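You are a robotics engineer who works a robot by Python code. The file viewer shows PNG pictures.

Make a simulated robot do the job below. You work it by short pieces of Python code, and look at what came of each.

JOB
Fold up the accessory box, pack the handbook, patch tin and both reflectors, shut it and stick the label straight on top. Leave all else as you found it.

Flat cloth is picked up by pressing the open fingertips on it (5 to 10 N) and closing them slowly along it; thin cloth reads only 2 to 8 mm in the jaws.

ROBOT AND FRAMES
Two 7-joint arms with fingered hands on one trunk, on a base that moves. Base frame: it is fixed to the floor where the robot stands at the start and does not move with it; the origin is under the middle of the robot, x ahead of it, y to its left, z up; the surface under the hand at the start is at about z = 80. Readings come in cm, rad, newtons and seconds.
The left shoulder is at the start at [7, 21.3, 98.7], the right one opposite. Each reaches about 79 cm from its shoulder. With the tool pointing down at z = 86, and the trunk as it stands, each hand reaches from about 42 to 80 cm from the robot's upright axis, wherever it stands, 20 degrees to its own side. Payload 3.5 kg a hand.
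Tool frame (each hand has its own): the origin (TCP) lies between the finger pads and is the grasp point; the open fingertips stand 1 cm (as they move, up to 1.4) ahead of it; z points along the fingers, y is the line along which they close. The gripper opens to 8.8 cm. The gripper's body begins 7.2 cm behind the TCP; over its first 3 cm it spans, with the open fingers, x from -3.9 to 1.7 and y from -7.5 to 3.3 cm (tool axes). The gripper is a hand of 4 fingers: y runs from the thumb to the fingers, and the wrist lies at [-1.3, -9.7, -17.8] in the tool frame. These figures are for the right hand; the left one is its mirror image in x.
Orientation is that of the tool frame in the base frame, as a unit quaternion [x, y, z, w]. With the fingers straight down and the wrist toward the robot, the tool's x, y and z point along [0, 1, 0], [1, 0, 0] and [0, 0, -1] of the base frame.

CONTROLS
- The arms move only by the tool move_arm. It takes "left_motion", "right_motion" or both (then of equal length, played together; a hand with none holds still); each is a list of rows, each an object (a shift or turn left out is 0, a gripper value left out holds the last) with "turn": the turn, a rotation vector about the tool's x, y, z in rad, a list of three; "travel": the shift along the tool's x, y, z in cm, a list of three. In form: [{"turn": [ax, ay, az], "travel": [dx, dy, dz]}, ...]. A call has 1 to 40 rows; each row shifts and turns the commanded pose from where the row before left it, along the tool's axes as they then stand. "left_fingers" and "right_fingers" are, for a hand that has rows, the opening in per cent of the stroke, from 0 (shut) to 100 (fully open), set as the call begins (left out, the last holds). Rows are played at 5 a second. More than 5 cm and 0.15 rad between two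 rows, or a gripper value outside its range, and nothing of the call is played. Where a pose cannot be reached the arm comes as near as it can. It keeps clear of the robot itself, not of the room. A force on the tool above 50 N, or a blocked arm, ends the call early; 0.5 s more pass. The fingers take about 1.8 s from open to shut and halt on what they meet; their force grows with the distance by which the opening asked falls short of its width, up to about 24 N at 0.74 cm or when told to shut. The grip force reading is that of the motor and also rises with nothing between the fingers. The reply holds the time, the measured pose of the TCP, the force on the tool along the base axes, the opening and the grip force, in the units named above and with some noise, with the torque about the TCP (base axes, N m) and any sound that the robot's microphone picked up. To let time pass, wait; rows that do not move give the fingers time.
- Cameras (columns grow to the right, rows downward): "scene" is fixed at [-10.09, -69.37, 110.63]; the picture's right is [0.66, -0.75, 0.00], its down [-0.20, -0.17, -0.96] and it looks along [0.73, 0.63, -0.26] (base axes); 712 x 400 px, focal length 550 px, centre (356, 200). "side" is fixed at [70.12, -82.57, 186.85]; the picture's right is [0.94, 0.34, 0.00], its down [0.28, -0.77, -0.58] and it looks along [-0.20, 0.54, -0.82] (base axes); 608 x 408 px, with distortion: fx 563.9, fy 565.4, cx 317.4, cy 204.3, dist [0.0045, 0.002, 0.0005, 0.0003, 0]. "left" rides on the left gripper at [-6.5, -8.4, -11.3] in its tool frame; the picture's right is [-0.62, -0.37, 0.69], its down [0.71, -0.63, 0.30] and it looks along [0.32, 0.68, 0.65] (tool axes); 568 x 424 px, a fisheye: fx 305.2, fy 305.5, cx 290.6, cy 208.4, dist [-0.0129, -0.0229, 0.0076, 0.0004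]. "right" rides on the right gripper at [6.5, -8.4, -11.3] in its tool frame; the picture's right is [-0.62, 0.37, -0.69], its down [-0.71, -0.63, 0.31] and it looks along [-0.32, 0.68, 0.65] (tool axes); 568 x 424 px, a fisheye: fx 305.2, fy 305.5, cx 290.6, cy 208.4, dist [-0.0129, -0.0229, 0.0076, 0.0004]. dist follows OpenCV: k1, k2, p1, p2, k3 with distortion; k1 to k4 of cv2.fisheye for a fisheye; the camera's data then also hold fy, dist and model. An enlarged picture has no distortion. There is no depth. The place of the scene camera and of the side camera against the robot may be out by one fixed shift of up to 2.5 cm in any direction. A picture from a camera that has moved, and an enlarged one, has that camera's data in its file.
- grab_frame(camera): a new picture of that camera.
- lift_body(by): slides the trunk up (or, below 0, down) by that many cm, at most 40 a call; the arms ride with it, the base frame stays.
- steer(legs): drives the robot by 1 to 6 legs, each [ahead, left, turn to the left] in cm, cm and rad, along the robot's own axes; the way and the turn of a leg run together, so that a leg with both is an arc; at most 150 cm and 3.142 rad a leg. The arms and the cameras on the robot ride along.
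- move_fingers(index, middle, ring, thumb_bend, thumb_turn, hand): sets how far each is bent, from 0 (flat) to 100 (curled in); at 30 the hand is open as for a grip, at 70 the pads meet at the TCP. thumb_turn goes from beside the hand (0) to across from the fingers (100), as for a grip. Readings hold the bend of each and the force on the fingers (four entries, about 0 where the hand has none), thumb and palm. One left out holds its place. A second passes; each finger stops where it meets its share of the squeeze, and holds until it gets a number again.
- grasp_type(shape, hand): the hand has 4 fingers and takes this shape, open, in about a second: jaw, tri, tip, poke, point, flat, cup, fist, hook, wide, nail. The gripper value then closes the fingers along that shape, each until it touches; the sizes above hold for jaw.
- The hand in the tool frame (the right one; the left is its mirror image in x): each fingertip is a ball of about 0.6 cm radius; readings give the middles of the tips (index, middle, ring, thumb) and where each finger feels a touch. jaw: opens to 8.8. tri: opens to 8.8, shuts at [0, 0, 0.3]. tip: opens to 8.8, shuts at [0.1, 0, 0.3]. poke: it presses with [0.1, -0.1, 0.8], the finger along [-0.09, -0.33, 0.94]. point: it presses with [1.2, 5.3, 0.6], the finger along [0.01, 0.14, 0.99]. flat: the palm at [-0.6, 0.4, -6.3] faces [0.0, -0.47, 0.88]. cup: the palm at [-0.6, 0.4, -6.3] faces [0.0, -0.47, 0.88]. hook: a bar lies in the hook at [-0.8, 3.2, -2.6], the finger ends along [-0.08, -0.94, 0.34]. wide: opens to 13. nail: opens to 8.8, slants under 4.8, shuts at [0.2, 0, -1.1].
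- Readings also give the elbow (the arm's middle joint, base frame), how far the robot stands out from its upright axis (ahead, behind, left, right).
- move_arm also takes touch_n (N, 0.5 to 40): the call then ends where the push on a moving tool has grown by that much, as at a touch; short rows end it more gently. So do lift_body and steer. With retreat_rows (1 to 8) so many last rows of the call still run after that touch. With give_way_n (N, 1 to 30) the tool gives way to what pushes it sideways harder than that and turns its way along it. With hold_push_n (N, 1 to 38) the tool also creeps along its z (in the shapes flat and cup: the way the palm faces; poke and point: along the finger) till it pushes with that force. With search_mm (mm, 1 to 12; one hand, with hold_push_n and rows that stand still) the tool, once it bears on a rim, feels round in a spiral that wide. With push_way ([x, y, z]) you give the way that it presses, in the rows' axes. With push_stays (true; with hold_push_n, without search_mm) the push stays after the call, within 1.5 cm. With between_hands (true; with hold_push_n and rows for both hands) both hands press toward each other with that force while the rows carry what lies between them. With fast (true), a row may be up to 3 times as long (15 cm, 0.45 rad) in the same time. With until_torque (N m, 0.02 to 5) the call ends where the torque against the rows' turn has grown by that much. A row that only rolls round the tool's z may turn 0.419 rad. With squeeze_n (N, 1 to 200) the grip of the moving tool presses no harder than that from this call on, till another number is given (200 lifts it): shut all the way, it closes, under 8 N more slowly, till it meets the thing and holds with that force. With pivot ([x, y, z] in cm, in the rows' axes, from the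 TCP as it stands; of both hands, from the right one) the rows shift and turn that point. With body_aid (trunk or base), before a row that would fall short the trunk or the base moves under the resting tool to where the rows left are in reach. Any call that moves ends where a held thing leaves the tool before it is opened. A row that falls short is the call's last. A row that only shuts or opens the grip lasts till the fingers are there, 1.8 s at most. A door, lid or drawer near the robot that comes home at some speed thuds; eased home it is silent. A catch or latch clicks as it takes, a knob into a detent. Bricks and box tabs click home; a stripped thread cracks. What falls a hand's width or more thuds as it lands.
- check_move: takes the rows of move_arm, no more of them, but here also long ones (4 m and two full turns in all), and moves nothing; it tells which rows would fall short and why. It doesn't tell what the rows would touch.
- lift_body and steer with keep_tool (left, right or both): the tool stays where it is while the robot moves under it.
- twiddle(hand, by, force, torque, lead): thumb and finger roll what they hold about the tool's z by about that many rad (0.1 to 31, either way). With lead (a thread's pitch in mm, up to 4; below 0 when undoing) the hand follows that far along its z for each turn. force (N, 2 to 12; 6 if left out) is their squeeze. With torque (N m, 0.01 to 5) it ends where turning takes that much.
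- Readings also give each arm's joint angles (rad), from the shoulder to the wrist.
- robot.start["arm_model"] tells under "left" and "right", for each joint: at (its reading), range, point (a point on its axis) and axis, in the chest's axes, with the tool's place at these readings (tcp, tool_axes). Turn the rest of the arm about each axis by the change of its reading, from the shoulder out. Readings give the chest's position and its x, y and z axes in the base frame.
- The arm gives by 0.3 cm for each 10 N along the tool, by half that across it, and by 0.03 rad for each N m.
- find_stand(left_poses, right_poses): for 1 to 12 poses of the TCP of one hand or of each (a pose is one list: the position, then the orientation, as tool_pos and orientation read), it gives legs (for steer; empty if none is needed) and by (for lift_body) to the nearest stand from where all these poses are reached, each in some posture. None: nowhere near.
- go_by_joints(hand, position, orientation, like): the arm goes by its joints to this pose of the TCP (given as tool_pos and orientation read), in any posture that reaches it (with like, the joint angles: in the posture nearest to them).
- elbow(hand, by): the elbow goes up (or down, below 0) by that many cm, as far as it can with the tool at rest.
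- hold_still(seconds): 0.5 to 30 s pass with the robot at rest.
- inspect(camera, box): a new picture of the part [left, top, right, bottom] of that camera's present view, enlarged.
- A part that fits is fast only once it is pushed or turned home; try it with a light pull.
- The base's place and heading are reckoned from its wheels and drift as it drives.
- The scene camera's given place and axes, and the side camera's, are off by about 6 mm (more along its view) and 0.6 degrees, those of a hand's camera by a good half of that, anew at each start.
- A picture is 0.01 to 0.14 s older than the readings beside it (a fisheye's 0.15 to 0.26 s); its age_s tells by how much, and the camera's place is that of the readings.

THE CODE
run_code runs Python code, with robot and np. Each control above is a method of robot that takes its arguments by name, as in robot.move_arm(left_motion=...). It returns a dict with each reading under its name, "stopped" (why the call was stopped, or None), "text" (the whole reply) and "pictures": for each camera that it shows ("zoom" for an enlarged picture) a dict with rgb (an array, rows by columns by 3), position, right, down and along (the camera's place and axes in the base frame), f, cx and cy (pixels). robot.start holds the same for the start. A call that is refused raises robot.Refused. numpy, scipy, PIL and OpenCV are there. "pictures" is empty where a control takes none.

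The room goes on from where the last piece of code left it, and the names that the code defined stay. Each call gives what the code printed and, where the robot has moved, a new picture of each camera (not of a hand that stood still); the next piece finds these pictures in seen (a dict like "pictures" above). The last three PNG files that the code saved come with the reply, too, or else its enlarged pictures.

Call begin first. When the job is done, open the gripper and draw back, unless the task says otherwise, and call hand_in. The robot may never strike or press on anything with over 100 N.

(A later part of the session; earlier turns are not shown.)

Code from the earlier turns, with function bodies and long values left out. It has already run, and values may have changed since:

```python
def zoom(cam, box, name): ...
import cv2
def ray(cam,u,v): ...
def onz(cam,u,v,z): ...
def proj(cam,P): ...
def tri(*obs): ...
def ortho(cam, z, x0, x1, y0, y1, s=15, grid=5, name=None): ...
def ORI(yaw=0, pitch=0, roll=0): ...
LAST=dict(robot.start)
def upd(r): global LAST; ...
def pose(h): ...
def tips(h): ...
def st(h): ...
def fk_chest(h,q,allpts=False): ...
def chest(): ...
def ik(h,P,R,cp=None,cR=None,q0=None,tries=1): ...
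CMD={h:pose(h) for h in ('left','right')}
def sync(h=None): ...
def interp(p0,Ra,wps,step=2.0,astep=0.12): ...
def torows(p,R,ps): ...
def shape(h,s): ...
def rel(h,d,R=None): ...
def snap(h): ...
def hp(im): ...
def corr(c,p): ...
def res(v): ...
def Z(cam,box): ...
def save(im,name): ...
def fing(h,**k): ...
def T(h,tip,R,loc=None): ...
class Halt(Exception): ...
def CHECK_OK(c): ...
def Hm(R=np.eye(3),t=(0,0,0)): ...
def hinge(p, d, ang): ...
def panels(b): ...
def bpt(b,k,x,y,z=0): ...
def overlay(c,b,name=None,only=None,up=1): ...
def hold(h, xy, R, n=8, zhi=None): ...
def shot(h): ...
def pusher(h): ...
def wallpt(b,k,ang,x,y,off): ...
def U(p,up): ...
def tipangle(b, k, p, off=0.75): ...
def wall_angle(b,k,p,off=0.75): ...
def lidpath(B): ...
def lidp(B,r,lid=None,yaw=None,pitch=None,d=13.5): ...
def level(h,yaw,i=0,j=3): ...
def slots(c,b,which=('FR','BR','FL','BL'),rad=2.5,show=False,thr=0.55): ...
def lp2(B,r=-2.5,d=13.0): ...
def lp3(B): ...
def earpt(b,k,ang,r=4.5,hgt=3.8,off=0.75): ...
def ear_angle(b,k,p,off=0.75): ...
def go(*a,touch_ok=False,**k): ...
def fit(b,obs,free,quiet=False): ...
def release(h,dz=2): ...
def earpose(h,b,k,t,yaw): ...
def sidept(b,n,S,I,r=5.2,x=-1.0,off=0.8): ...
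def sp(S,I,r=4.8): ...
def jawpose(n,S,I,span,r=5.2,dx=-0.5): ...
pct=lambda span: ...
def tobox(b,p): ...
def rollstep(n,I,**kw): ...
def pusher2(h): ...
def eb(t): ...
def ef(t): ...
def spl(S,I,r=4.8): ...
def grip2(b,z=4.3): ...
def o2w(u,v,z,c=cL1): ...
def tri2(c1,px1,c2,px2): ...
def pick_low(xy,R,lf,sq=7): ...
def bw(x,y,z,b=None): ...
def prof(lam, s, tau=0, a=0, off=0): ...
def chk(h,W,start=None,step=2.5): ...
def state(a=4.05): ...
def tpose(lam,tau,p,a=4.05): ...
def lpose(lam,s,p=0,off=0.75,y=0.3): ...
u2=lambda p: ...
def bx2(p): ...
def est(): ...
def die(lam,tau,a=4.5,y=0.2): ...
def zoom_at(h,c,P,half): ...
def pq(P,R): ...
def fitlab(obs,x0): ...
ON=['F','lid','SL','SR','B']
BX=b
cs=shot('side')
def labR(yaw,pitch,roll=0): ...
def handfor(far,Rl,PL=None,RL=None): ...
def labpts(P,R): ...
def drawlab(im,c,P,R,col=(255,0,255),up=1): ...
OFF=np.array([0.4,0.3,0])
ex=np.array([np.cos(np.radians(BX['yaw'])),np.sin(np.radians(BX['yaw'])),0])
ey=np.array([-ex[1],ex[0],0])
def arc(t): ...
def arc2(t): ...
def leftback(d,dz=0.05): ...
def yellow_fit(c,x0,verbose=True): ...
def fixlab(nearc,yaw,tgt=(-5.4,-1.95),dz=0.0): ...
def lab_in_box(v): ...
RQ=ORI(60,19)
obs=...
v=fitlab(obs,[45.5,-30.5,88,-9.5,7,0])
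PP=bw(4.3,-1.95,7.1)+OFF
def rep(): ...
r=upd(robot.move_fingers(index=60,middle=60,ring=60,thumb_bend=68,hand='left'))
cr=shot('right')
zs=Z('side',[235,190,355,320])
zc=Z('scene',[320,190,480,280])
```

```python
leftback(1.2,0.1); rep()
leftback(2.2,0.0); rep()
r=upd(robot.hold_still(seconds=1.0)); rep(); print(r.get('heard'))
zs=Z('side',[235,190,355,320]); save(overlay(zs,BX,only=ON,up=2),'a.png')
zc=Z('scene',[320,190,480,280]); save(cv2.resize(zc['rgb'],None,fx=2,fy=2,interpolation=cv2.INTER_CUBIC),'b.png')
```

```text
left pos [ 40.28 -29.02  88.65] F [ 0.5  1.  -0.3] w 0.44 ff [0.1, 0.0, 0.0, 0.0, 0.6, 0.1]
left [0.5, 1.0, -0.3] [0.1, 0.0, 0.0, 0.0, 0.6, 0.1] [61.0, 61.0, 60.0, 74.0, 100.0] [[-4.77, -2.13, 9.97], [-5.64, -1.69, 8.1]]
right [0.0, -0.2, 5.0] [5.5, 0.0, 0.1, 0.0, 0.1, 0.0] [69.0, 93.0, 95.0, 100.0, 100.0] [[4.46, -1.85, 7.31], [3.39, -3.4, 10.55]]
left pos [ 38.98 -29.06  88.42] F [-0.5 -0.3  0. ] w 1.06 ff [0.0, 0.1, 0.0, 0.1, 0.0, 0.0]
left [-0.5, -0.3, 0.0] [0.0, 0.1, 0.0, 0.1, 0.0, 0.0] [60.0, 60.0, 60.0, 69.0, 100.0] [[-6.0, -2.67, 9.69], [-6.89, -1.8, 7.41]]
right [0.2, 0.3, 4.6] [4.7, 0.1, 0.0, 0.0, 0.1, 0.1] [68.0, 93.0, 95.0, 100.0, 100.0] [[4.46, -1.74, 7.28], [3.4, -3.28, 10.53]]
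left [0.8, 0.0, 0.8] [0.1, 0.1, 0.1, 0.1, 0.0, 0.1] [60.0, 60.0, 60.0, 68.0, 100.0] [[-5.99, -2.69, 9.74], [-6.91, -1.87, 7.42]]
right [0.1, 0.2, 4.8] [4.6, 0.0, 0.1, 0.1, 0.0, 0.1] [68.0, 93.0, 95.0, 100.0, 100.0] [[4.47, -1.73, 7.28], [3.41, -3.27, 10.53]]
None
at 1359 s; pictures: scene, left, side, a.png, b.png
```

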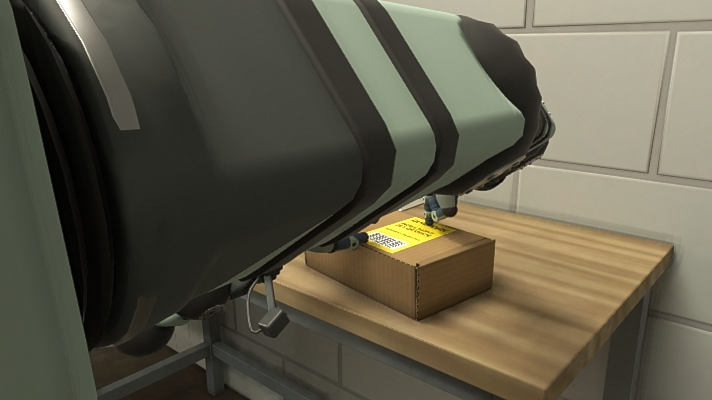

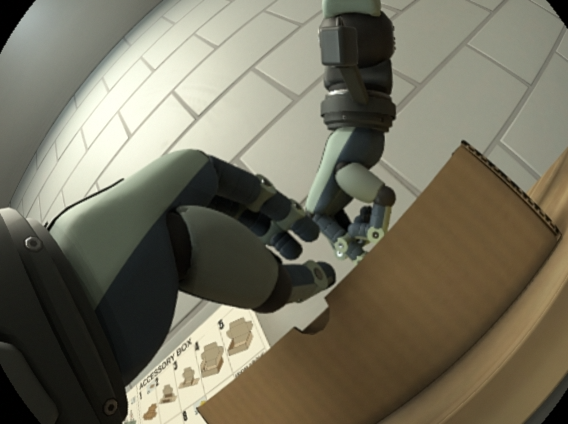

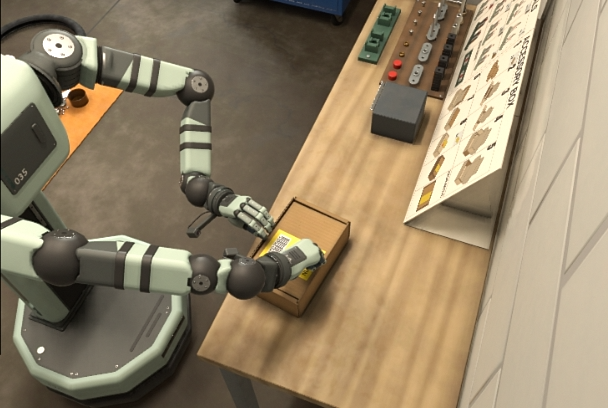

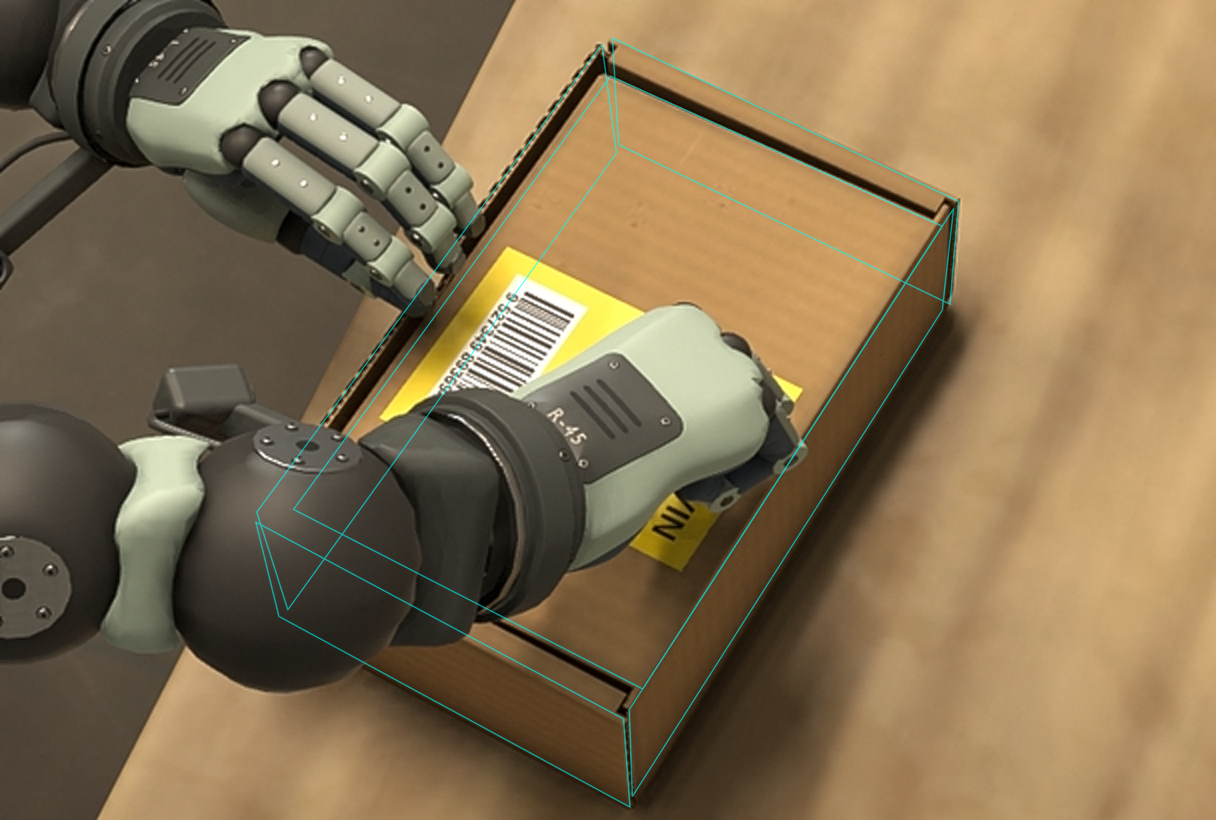

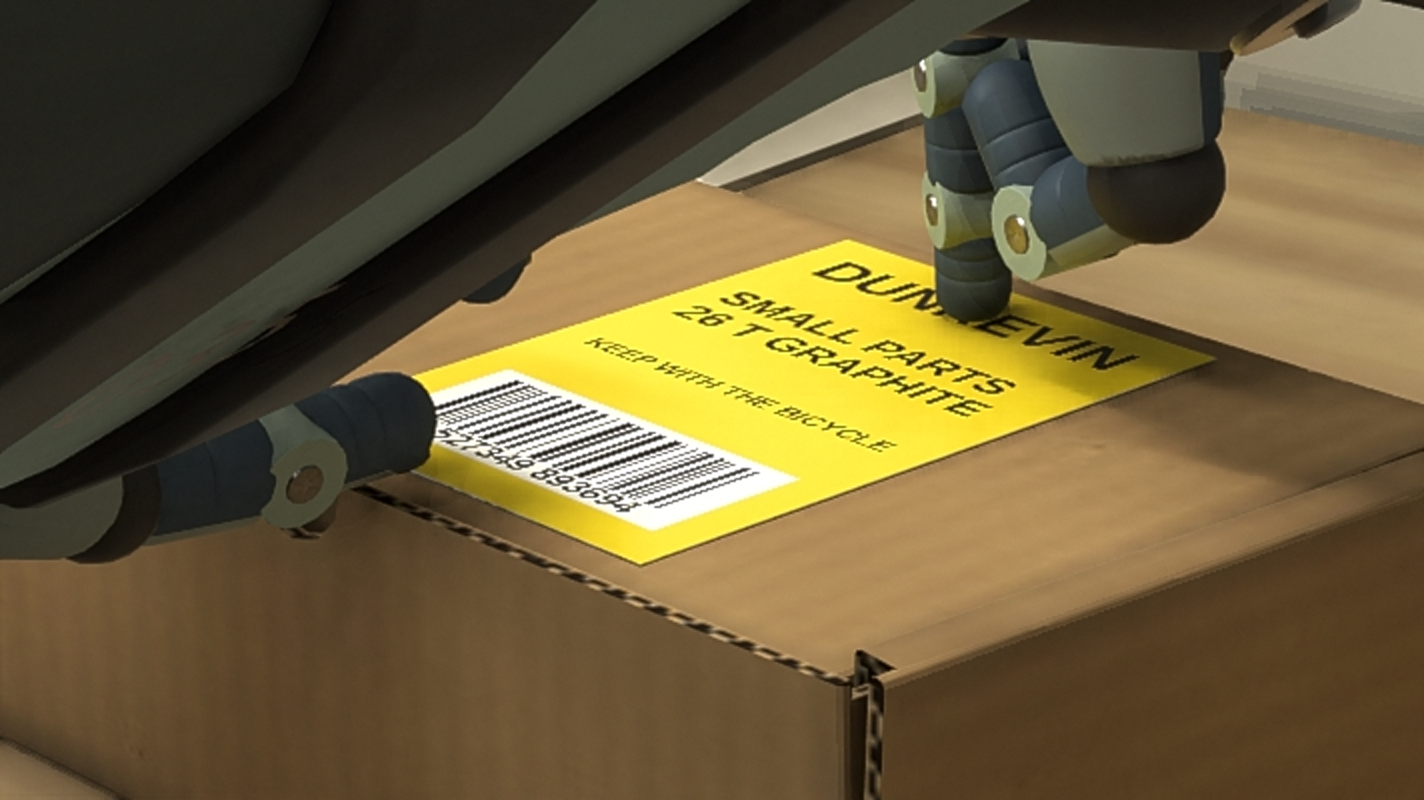

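```python
sync('left')
go(left=[rel('left',-ex*2+[0,0,3]),rel('left',[-3,10,9]),(np.array([34,-5,99.]),ORI(0,65))],step=1.5,okstop=True); sync('left')
sync('right')
r=upd(robot.move_arm(right_motion=[{}]*10,hold_push_n=9,push_way=list(RQ.T@[0,0,-1]))); sync('right'); rep(); print(r.get('heard'))
release('right',3.0)
go(right=[T('right',(48,-45,95),RQ)],step=1.5)
zs=Z('side',[235,190,355,320]); save(overlay(zs,BX,only=ON,up=2),'a.png')
zc=Z('scene',[320,190,480,280]); save(cv2.resize(zc['rgb'],None,fx=2,fy=2,interpolation=cv2.INTER_CUBIC),'b.png')
```

```text
left pos [33.87 -4.67 99.1 ] F [ 0.4 -0.1  0.5] w 1.13 ff [0.0, 0.0, 0.0, 0.0, 0.1, 0.0]
left [-0.5, -0.4, -0.5] [0.0, 0.0, 0.1, 0.0, 0.1, 0.0] [60.0, 60.0, 60.0, 68.0, 100.0] [[-14.82, 20.97, 20.37], [-16.12, 21.29, 18.1]]
right [-0.4, -1.1, 9.3] [8.6, 0.0, 0.1, 0.1, 0.1, 0.0] [69.0, 93.0, 95.0, 100.0, 100.0] [[4.39, -1.9, 7.11], [3.47, -3.39, 10.34]]
None
right pos [ 48.04 -45.46  95.18] F [0.1 0.4 0.1] w 0.0 ff [0.0, 0.0, 0.0, 0.0, 0.0, 0.0]
at 1372 s; pictures: scene, right, left, side, a.png, b.png
```

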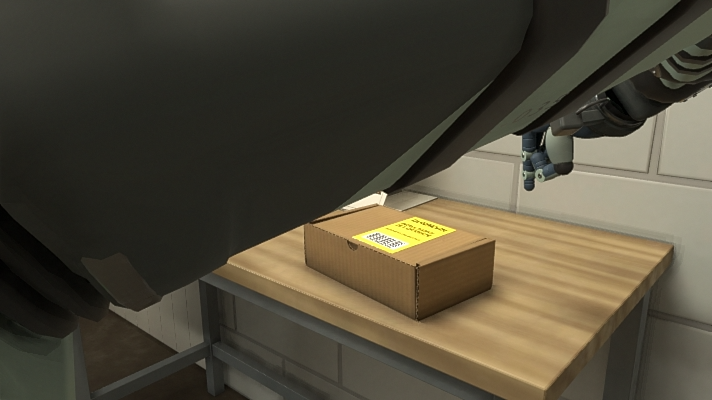

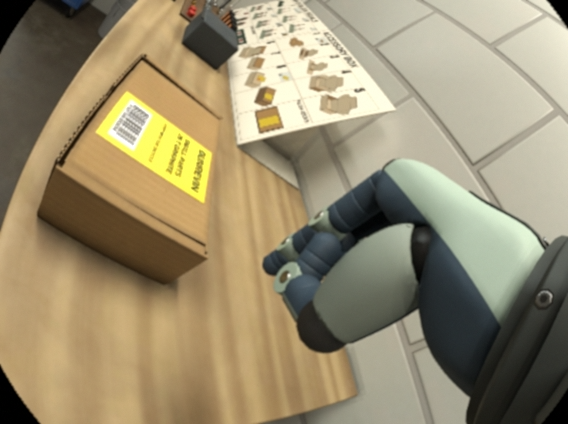

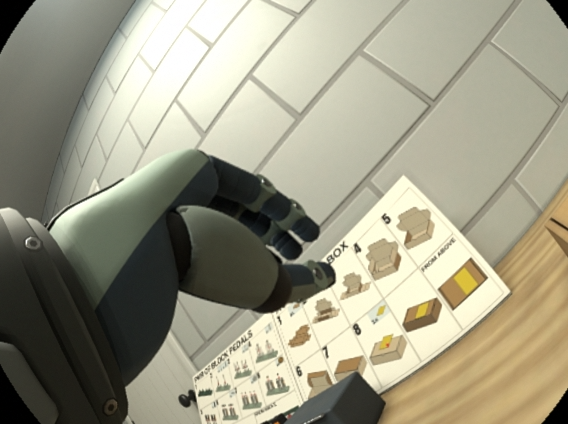

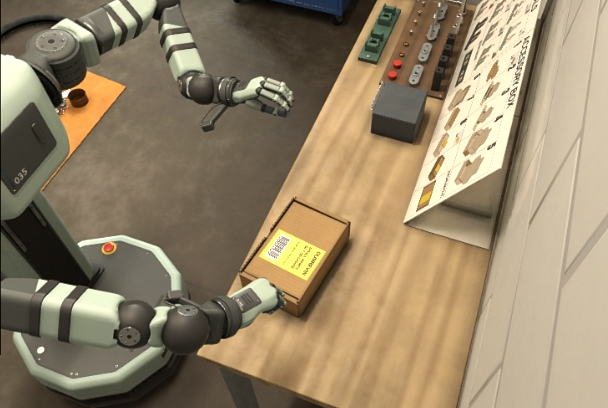

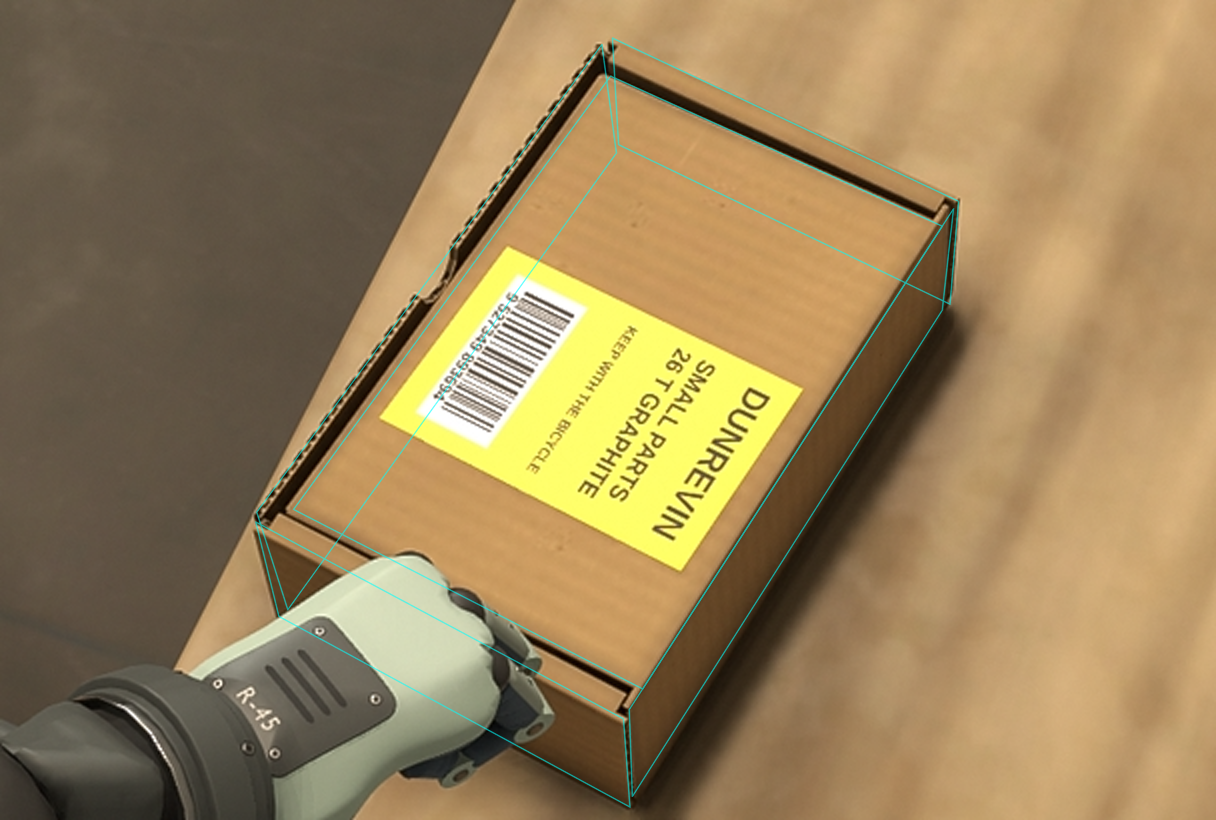

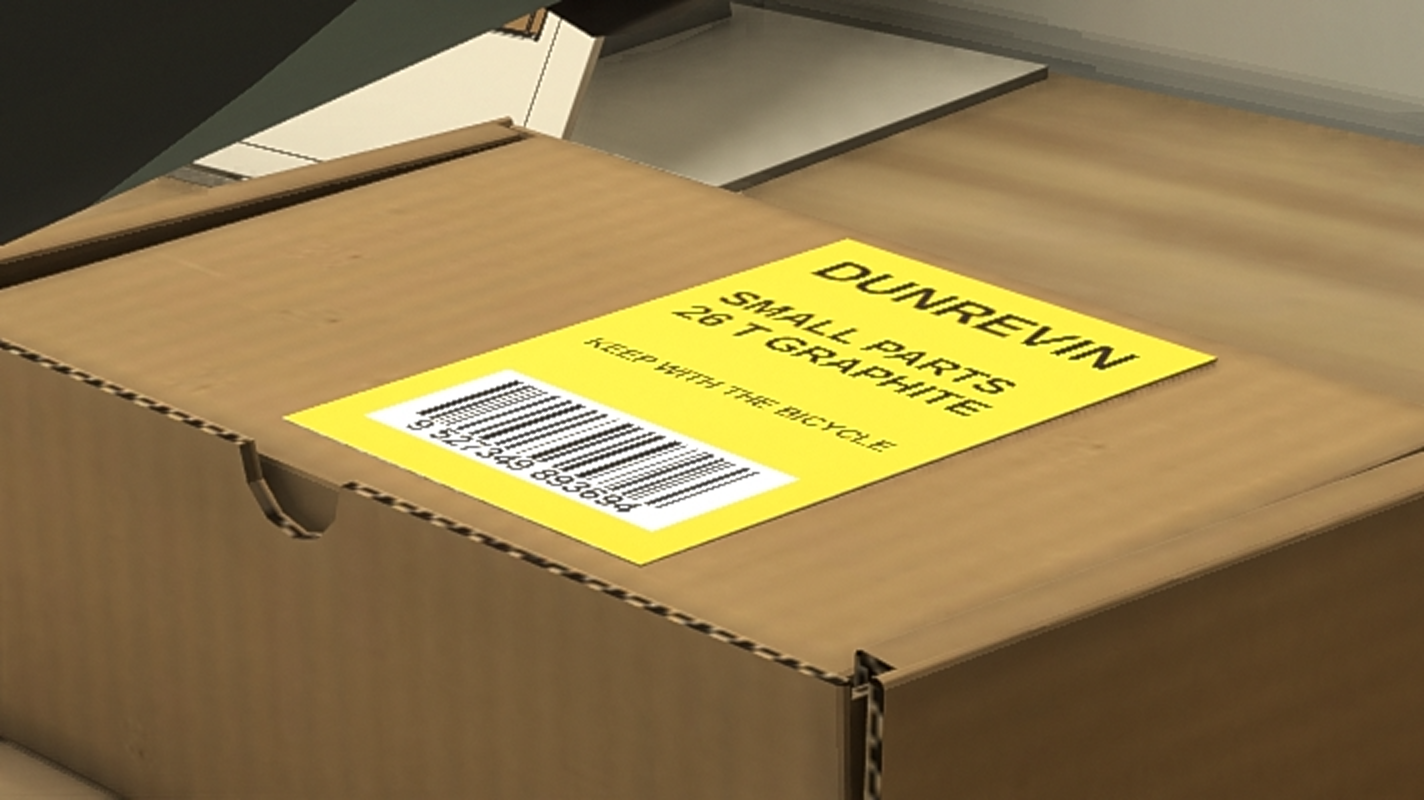

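```python
obs=[(zs,'fl',u2((803,389))),(zs,'fr',u2((682,571))),(zs,'nr',u2((380,418))),(zs,'nl',u2((508,247))),(zc,'nl',u2((283,417))),(zc,'nr',u2((640,565))),(zc,'fr',u2((1216,358))),(zc,'fl',u2((848,239)))]
v=fitlab(obs,[45.5,-30.5,87,-9.5,0,0]); lab_in_box(v); V0=v
RQ=ORI(55,19)
def press(x,y,F=8,maxd=0.7):
    zl=6.52+0.04*x
    P=bw(x,y,zl)+OFF+[0,0,0.5]
    sync('right'); p=tips('right')[0]
    Ws=[T('right',P+[0,0,1.5],RQ)]
    if np.linalg.norm(p[:2]-P[:2])>6: Ws=[T('right',P+[0,0,4],RQ)]+Ws
    go(right=Ws,step=1.2,quiet=True)
    r=go(right=[T('right',P+[0,0,0.15],RQ)],step=0.3,quiet=True)
    log=[]; d=0.15
    while d>-maxd:
        d-=0.12
        r=go(right=[T('right',P+[0,0,d],RQ)],step=0.2,quiet=True,okstop=True,check=False)
        r=upd(robot.hold_still(seconds=0.5)); f=LAST['right_finger forces'][0]; fz=LAST['right_mean force'][2]
        log.append((round(tips('right')[0][2],2),round(fz,1)))
        if r.get('heard'): print('heard',r['heard'])
        if max(f,fz)>F-1: break
    upd(robot.hold_still(seconds=1.0))
    print((x,y),[(float(a),float(b_)) for a,b_ in log],LAST['right_mean force'],np.round(tobox(BX,tips('right')[0]-OFF),2))
    go(right=[T('right',P+[0,0,1.5],RQ)],step=0.4,quiet=True,okstop=True,check=False); sync('right')
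    if tips('right')[0][2]<P[2]+1: release('right',1.5)
press(0.2,-1.95)
zc=Z('scene',[320,190,480,280]); save(cv2.resize(zc['rgb'],None,fx=2,fy=2,interpolation=cv2.INTER_CUBIC),'b.png')
```

```text
label [ 45.57 -30.48  86.63 -10.01  -2.36  -0.03] res [0.4 0.4 0.2 0.3 0.4 0.2 0.3 0.1]
centre in box [ 0.18 -1.87  6.48] yaw rel -0.51 pitch -2.4 roll -0.0
{'nr': [-5.63, -5.65, 6.24], 'nl': [-5.56, 2.0, 6.24], 'fr': [5.91, -5.75, 6.72], 'fl': [5.98, 1.9, 6.71]}
  !! off right 0.5 0.012 [-0.01 -0.13  0.48]
  !! off right 0.65 0.016 [ 0.11 -0.05  0.63]
(0.2, -1.95) [(87.11, 0.4), (87.1, 1.9), (87.31, 3.3), (87.2, 5.4), (87.22, 7.6)] [1.44, 1.57, 7.41] [ 0.01 -2.46  6.97]
at 1385 s; pictures: scene, right, side, b.png
```

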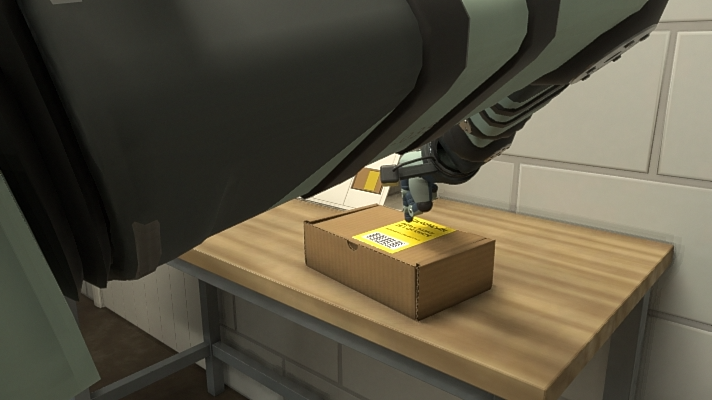

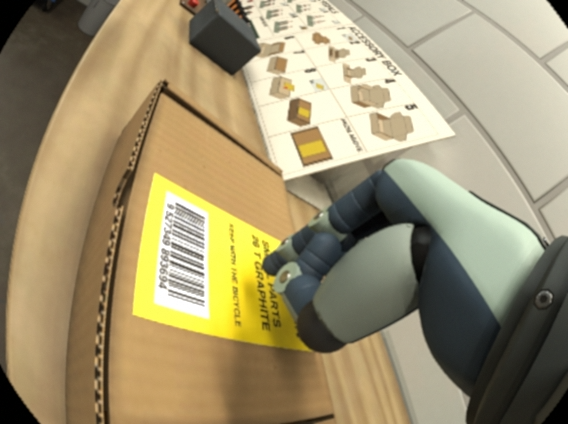

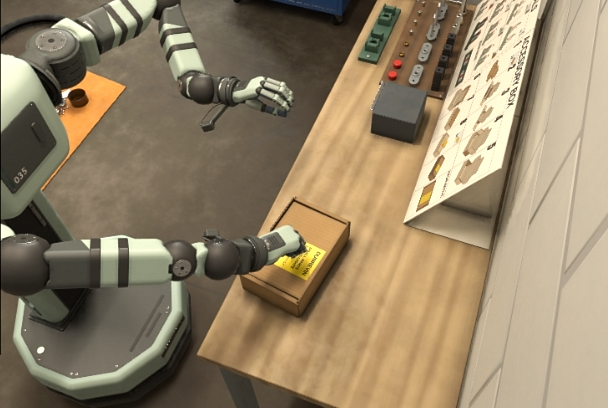

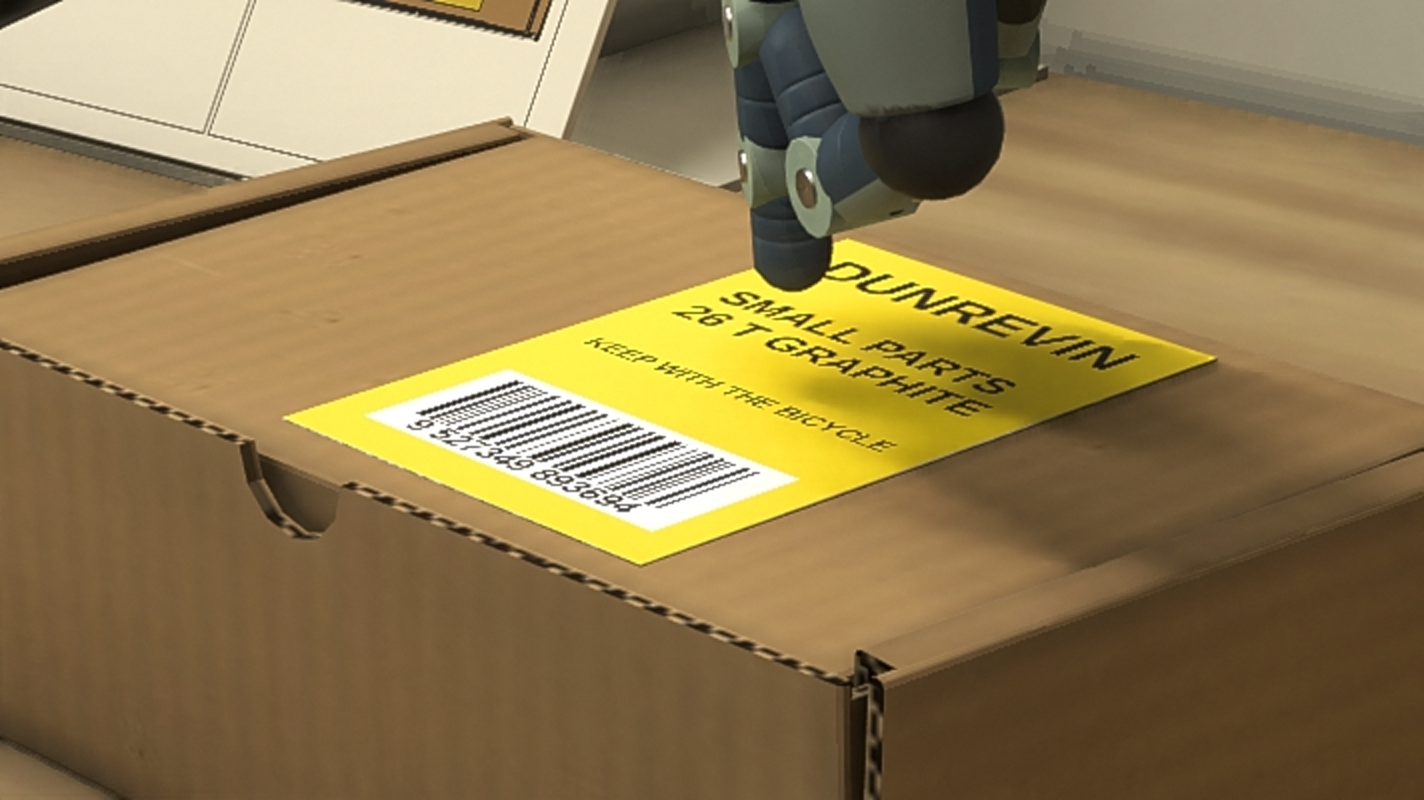

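```python
RQ=ORI(52,19)
print(chk('right',[T('right',bw(4.9,1.0,9)+OFF,RQ),T('right',bw(4.9,1.0,6.5)+OFF,RQ)])[0][:80])
for x,y in ((-4.6,-1.7),(-4.6,-4.5),(-1.5,-4.5),(1.7,-4.5),(4.9,-4.5)):
    press(x,y,F=9,maxd=0.8)
zs=Z('side',[235,190,355,320]); save(overlay(zs,BX,only=ON,up=2),'a.png')
```

```text
every row is in reach
right fingertips at the last pose, as now bent (base frame
  !! off right 0.56 0.008 [-0.01  0.03  0.56]
(-4.6, -1.7) [(86.87, 1.9), (86.94, 3.2), (86.85, 5.4), (86.84, 7.9), (86.86, 9.2)] [-0.98, -1.85, 8.96] [-4.45 -1.59  6.84]
  !! off right 0.56 0.01 [ 0.01 -0.16  0.54]
(-4.6, -4.5) [(86.85, 0.5), (87.0, 2.9), (86.93, 3.4), (86.89, 6.6), (86.89, 8.2)] [-1.84, -1.47, 7.5] [-4.55 -4.78  6.73]
  !! off right 0.6 0.012 [0.01 0.13 0.58]
(-1.5, -4.5) [(87.16, 2.3), (87.14, 4.7), (86.97, 5.9), (86.96, 7.1), (87.09, 8.5)] [1.9, 1.78, 8.72] [-1.48 -4.46  6.95]
  !! off right 0.58 0.005 [-0.05 -0.    0.57]
(1.7, -4.5) [(87.28, 2.8), (87.05, 4.7), (87.18, 6.1), (87.13, 7.2), (87.13, 8.8)] [-3.0, -2.01, 8.88] [ 1.97 -4.32  6.98]
  !! off right 0.5 0.015 [-0.09  0.08  0.49]
(4.9, -4.5) [(87.33, 2.8), (87.31, 4.4), (87.31, 5.4), (87.29, 8.3)] [0.32, -0.76, 7.99] [ 4.92 -4.47  7.08]
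at 1434 s; pictures: scene, right, side, a.png
```

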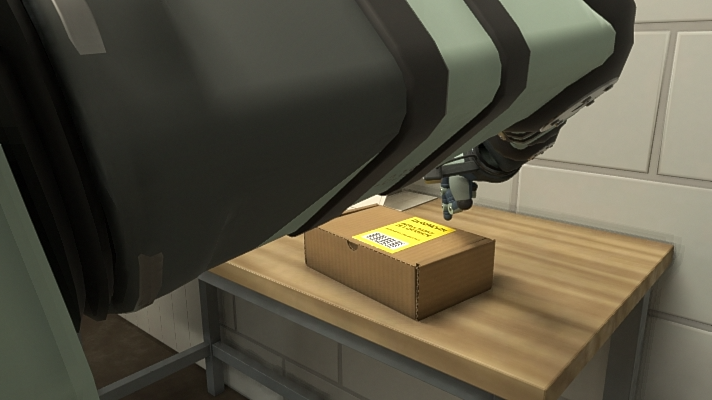

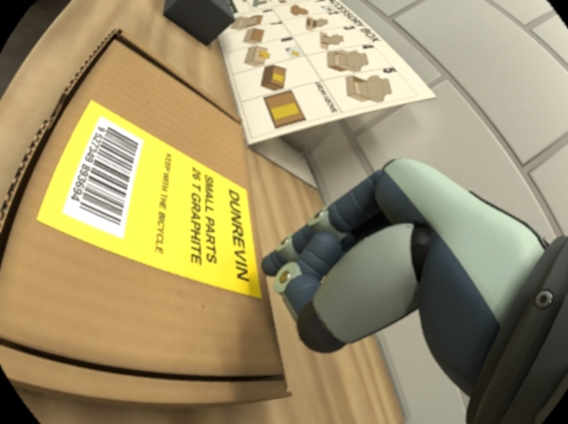

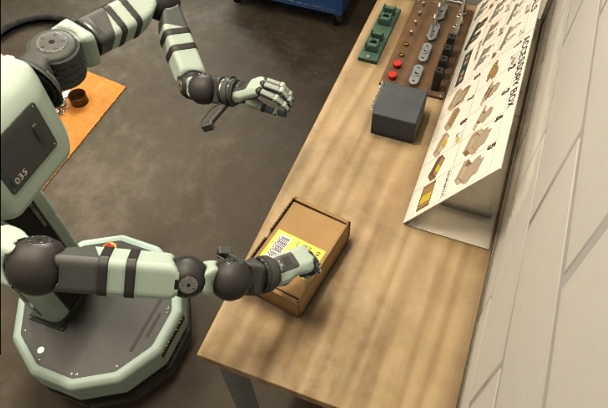

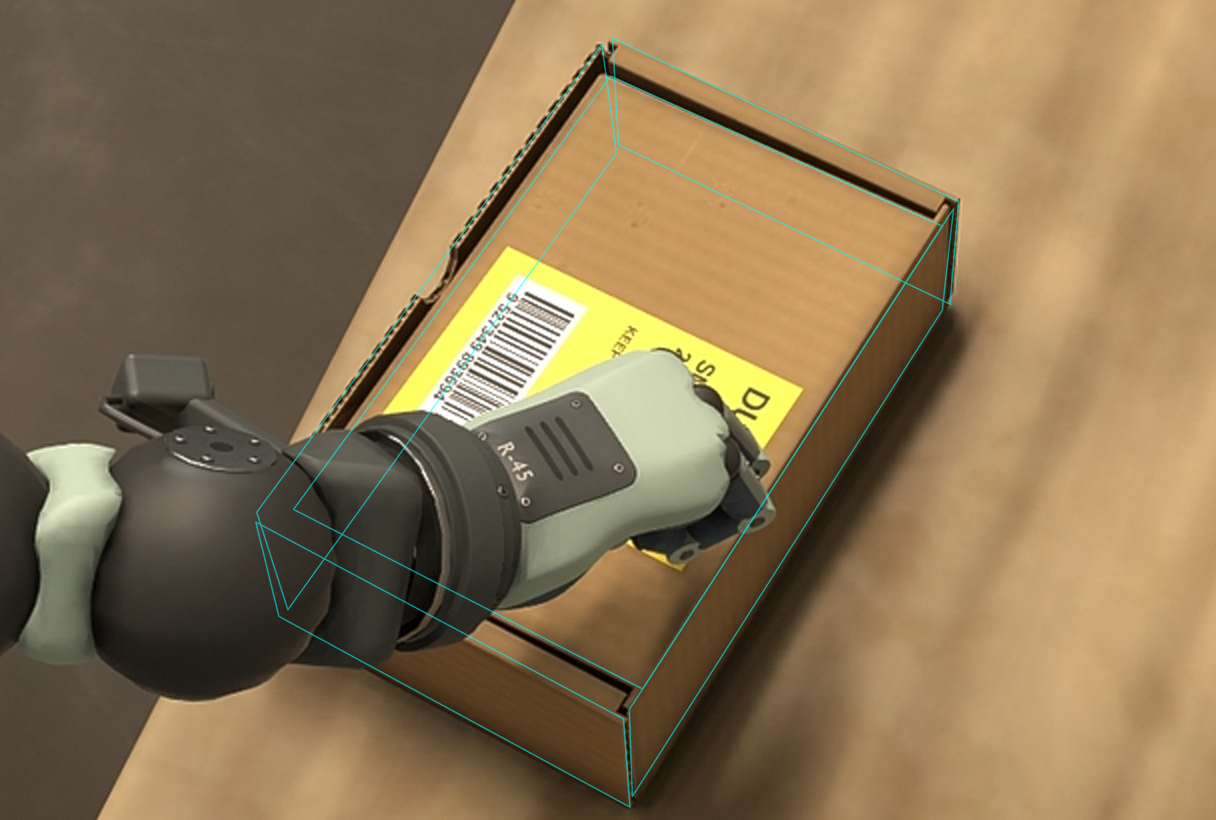

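```python
for x,y in ((4.9,1.0),(1.7,1.0),(-1.5,1.0),(-4.6,1.0),(-2.2,-1.8),(2.4,-1.8)):
    press(x,y,F=9,maxd=0.8)
go(right=[rel('right',(0,0,3))],step=1.2)
zs=Z('side',[235,190,355,320]); save(overlay(zs,BX,only=ON,up=2),'a.png')
```

```text
!! off right 0.58 0.006 [0.03 0.12 0.57]
(4.9, 1.0) [(87.44, 2.5), (87.25, 3.2), (87.2, 4.9), (87.28, 6.8), (87.28, 8.3)] [-2.48, -0.98, 8.75] [4.98 1.06 7.13]
  !! off right 0.54 0.01 [0.18 0.   0.51]
  !! off right 0.65 0.008 [0.17 0.01 0.62]
(1.7, 1.0) [(87.24, 4.4), (87.23, 6.0), (87.29, 6.9), (87.27, 7.0), (87.33, 8.1)] [-1.69, -1.27, 8.54] [1.96 1.   6.9 ]
  !! off right 0.51 0.01 [ 0.03 -0.09  0.5 ]
  !! off right 0.61 0.013 [0.08 0.02 0.6 ]
(-1.5, 1.0) [(87.14, 3.0), (87.23, 5.0), (87.28, 6.4), (87.09, 7.9), (87.11, 8.9)] [0.52, 1.88, 8.91] [-1.85  0.5   6.92]
  !! off right 0.51 0.008 [-0.11  0.    0.5 ]
(-4.6, 1.0) [(86.98, 2.9), (86.89, 2.8), (86.83, 4.8), (86.84, 6.3), (86.84, 9.5)] [-0.24, -0.88, 9.43] [-4.63  1.05  6.9 ]
  !! off right 0.5 0.006 [0.04 0.02 0.5 ]
  !! off right 0.62 0.008 [0.04 0.02 0.62]
(-2.2, -1.8) [(87.05, 2.9), (87.05, 4.7), (87.13, 6.3), (87.13, 7.1), (87.16, 8.9)] [-0.29, -0.45, 8.21] [-2.08 -1.87  6.92]
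  !! off right 0.59 0.007 [-0.02 -0.09  0.59]
(2.4, -1.8) [(87.23, 1.5), (87.29, 3.2), (87.18, 4.9), (87.19, 5.7), (87.18, 7.9)] [0.26, -0.65, 8.17] [ 2.46 -1.96  7.03]
right pos [ 48.23 -30.69  91.92] F [-0.3  0.1 -0.5] w 0.0 ff [0.0, 0.1, 0.0, 0.0, 0.1, 0.1]
at 1496 s; pictures: scene, right, side, a.png
```

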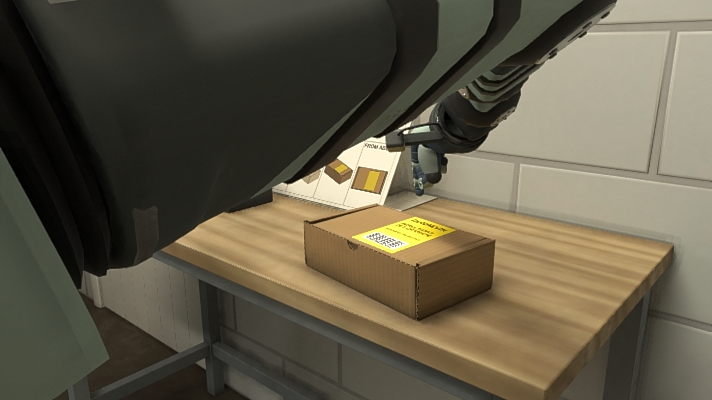

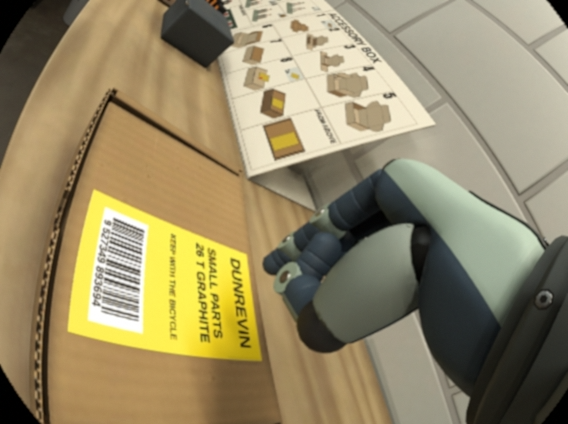

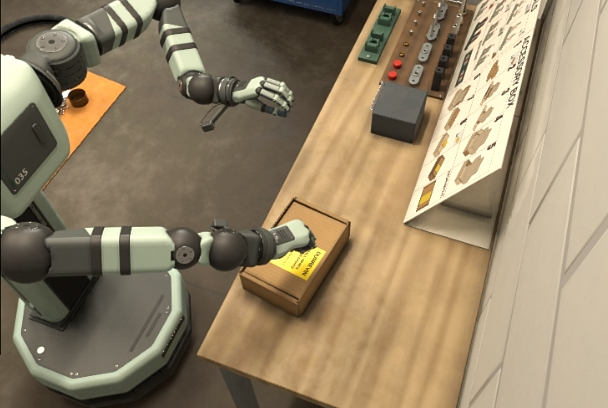

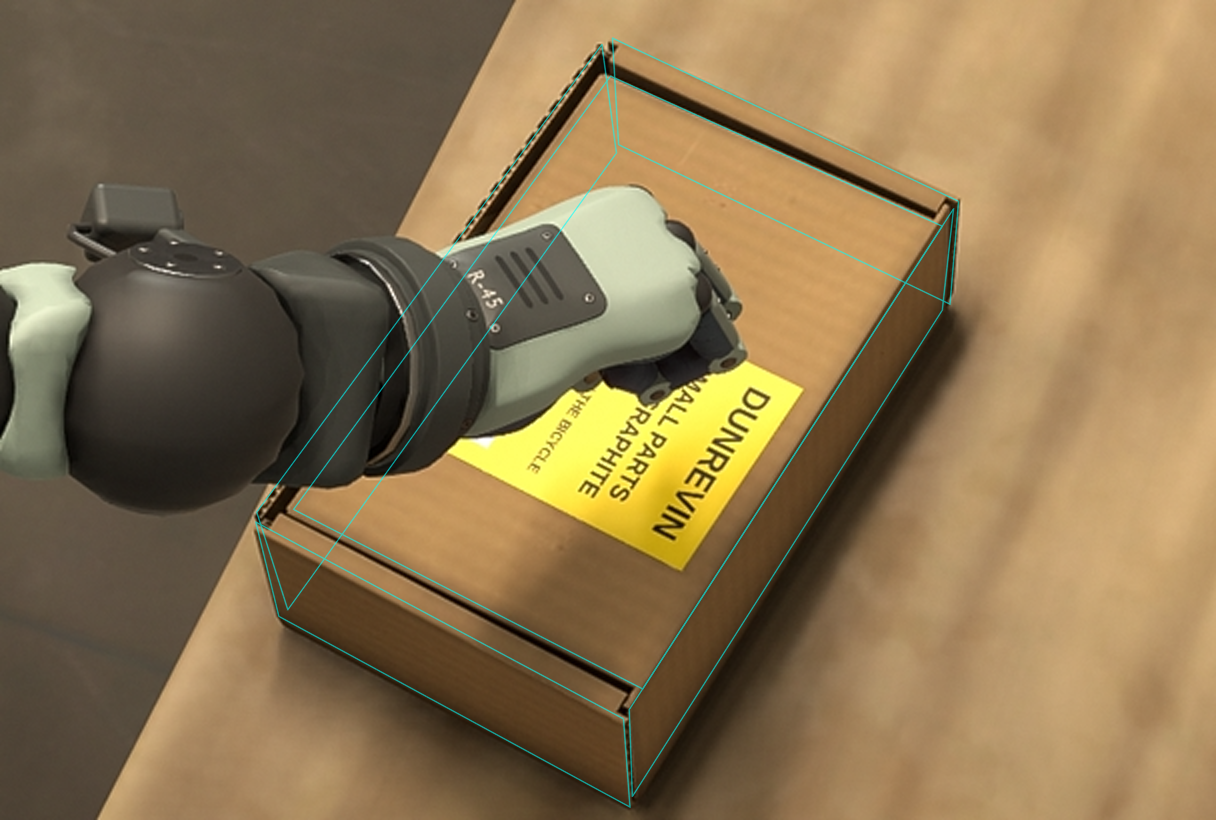

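```python
def ymask(c):
    a=c['rgb'].astype(int); return (a[...,0]>150)&(a[...,1]>140)&(a[...,2]<110)&(abs(a[...,0]-a[...,1])<35)
P=bw(0.2,-1.9,6.53)+OFF+[0,0,0.5]
go(right=[T('right',P+[0,0,1.5],RQ)],step=1,quiet=True); go(right=[T('right',P+[0,0,0.2],RQ)],step=0.3,quiet=True)
zc0=Z('scene',[320,190,480,280])
d=0.2
while d>-0.4:
    d-=0.07; go(right=[T('right',P+[0,0,d],RQ)],step=0.2,quiet=True,okstop=True,check=False); upd(robot.hold_still(seconds=0.5))
    if LAST['right_finger forces'][0]>1.0: break
print(d,LAST['right_finger forces'],LAST['right_mean force'],np.round(tobox(BX,tips('right')[0]-OFF),2))
for s in (0.35,0.7,1.0):
    go(right=[T('right',P+ey*s+[0,0,d],RQ)],step=0.1,quiet=True,okstop=True,check=False); upd(robot.hold_still(seconds=0.5))
    print(s,LAST['right_finger forces'][0],LAST['right_mean force'],np.round(tobox(BX,tips('right')[0]-OFF),2))
zc1=Z('scene',[320,190,480,280])
go(right=[T('right',P+ey*1.0+[0,0,3],RQ)],step=0.4,quiet=True,okstop=True,check=False); sync('right')
save(np.vstack([zc0['rgb'],zc1['rgb']]),'a.png')
save(np.clip(np.abs(zc0['rgb'].astype(int)-zc1['rgb'].astype(int))*2,0,255).astype(np.uint8),'b.png')
```

```text
0.06 [2.9, 0.0, 0.0, 0.0, 0.1, 0.1] [0.56, 0.69, 3.01] [ 0.34 -1.82  6.95]
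0.35 2.8 [-0.16, -1.1, 3.02] [ 0.16 -2.04  6.93]
0.7 2.6 [0.68, 0.08, 2.92] [ 0.18 -1.23  6.98]
1.0 3.4 [0.64, -1.09, 2.67] [ 0.22 -1.    7.02]
at 1508 s; pictures: scene, right, side, a.png, b.png
```

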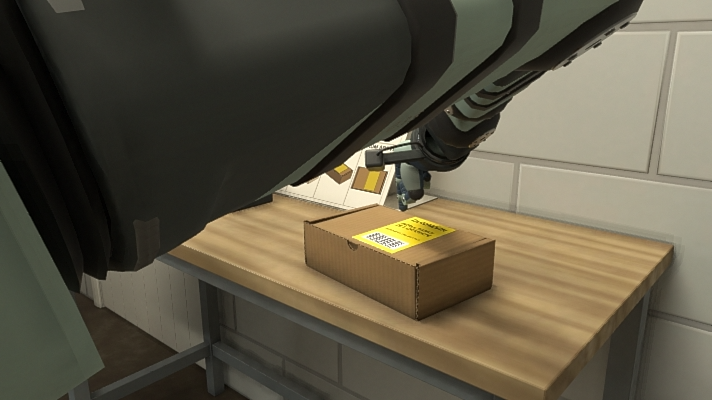

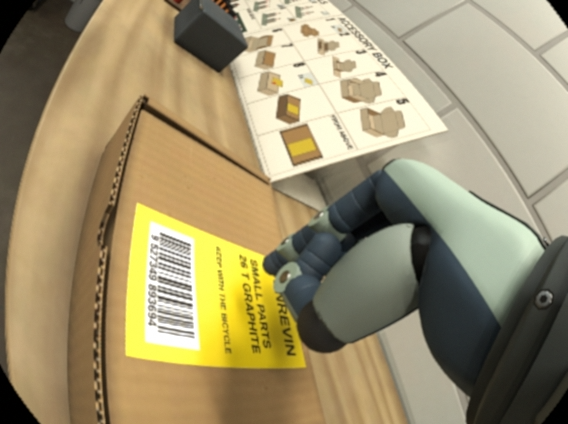

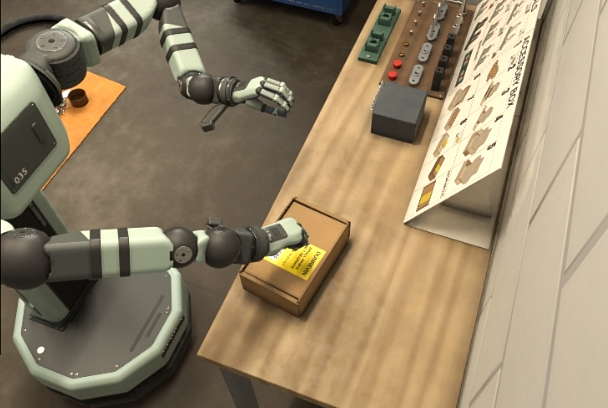

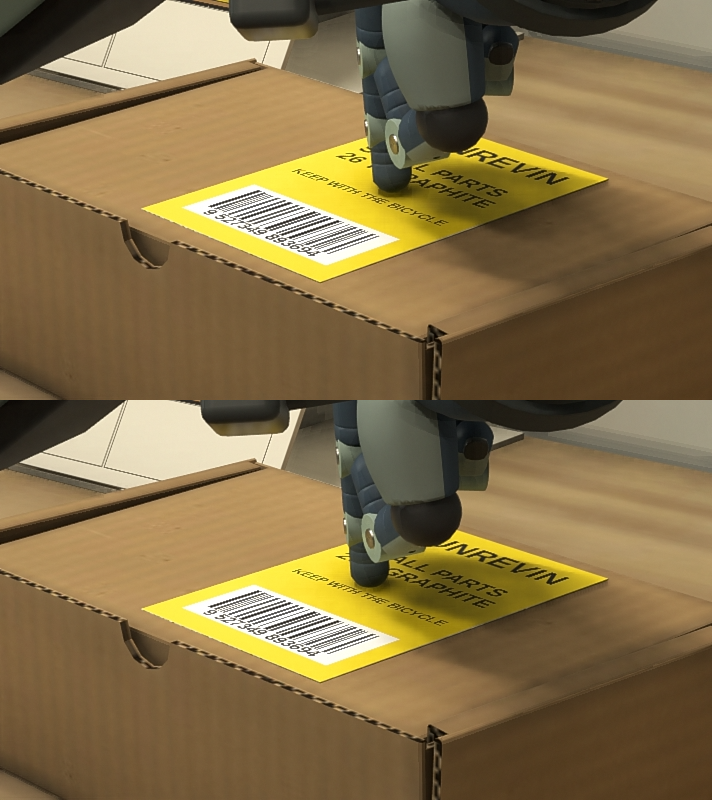

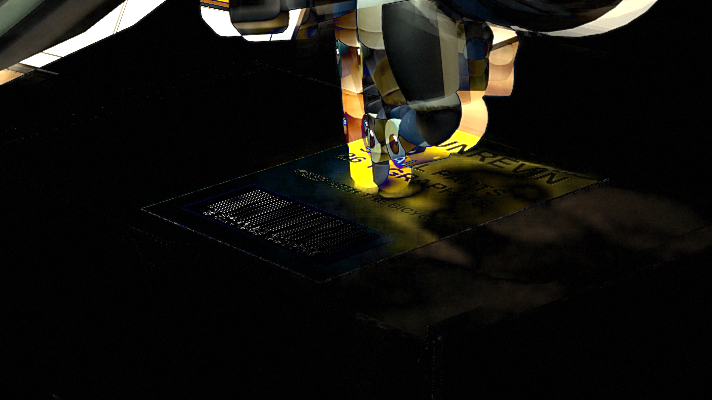

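```python
go(right=[rel('right',(0,0,7)),(np.array([32,-52,102.]),ORI(25,35))],step=2)
shape('right','jaw'); shape('left','jaw')
sync('left'); sync('right')
go(left=[(np.array([27,-8,103.]),ORI(0,45))],right=[(np.array([27,-56,104.]),ORI(10,40))],step=2,lf=100,rf=100)
r=upd(robot.hold_still(seconds=5)); print(r.get('heard'),LAST['left_width'],LAST['right_width'],pose('left')[0],pose('right')[0])
zs=Z('side',[235,190,355,320]); save(cv2.resize(zs['rgb'],None,fx=2,fy=2,interpolation=cv2.INTER_CUBIC),'a.png')
zc=Z('scene',[290,190,510,330]); save(cv2.resize(zc['rgb'],None,fx=1.7,fy=1.7,interpolation=cv2.INTER_CUBIC),'b.png')
cs=shot('side'); save(np.hstack([robot.start['pictures']['side']['rgb'],cs['rgb']]),'c.png')
```

```text
right pos [ 31.95 -52.06 101.75] F [-0.1  0.2  0.9] w 0.0 ff [0.0, 0.0, 0.0, 0.0, 0.1, 0.0]
Traceback (most recent call last):
  File "code209", line 4, in <module>
    go(left=[(np.array([27,-8,103.]),ORI(0,45))],right=[(np.array([27,-56,104.]),ORI(10,40))],step=2,lf=100,rf=100)
    ~~^^^^^^^^^^^^^^^^^^^^^^^^^^^^^^^^^^^^^^^^^^^^^^^^^^^^^^^^^^^^^^^^^^^^^^^^^^^^^^^^^^^^^^^^^^^^^^^^^^^^^^^^^^^^^
  File "code57", line 4, in go
    r=_go2(*a,**k)
  File "code20", line 13, in go
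    if 'short' in c and not CHECK_OK(c): raise Halt('CHECK: '+c)
                                         ^^^^^^^^^^^^^^^^^^^^^^^
Halt: CHECK: left hand would fall short: row 5 (row 5: joint 4 at its end (1 is at the shoulder); short by 1.5 cm and 0.052 rad; the last pose is in reach with the trunk moved by -5.0 cm; with body_aid the robot looks for a place from which the rows are in reach)
right hand would fall short: row 4 (row 4: joint 4 at its end (1 is at the shoulder); short by 0.9 cm and 0.035 rad; the last pose is in reach with the trunk moved by -5.0 cm; with body_aid the robot looks for a place from which the rows are in reach)
left fingertips at the last pose, as now bent (base frame): [[29.5, -8.5, 104.9], [29.5, -7.0, 105.1], [29.3, -5.7, 105.3], [25.1, -8.0, 100.7]]
right fingertips at the last pose, as now bent (base frame): [[30.7, -54.7, 107.1], [31.1, -56.1, 107.1], [31.1, -57.5, 107.3], [23.3, -56.5, 100.7]]
at 1514 s; pictures: scene, right, left, side
```

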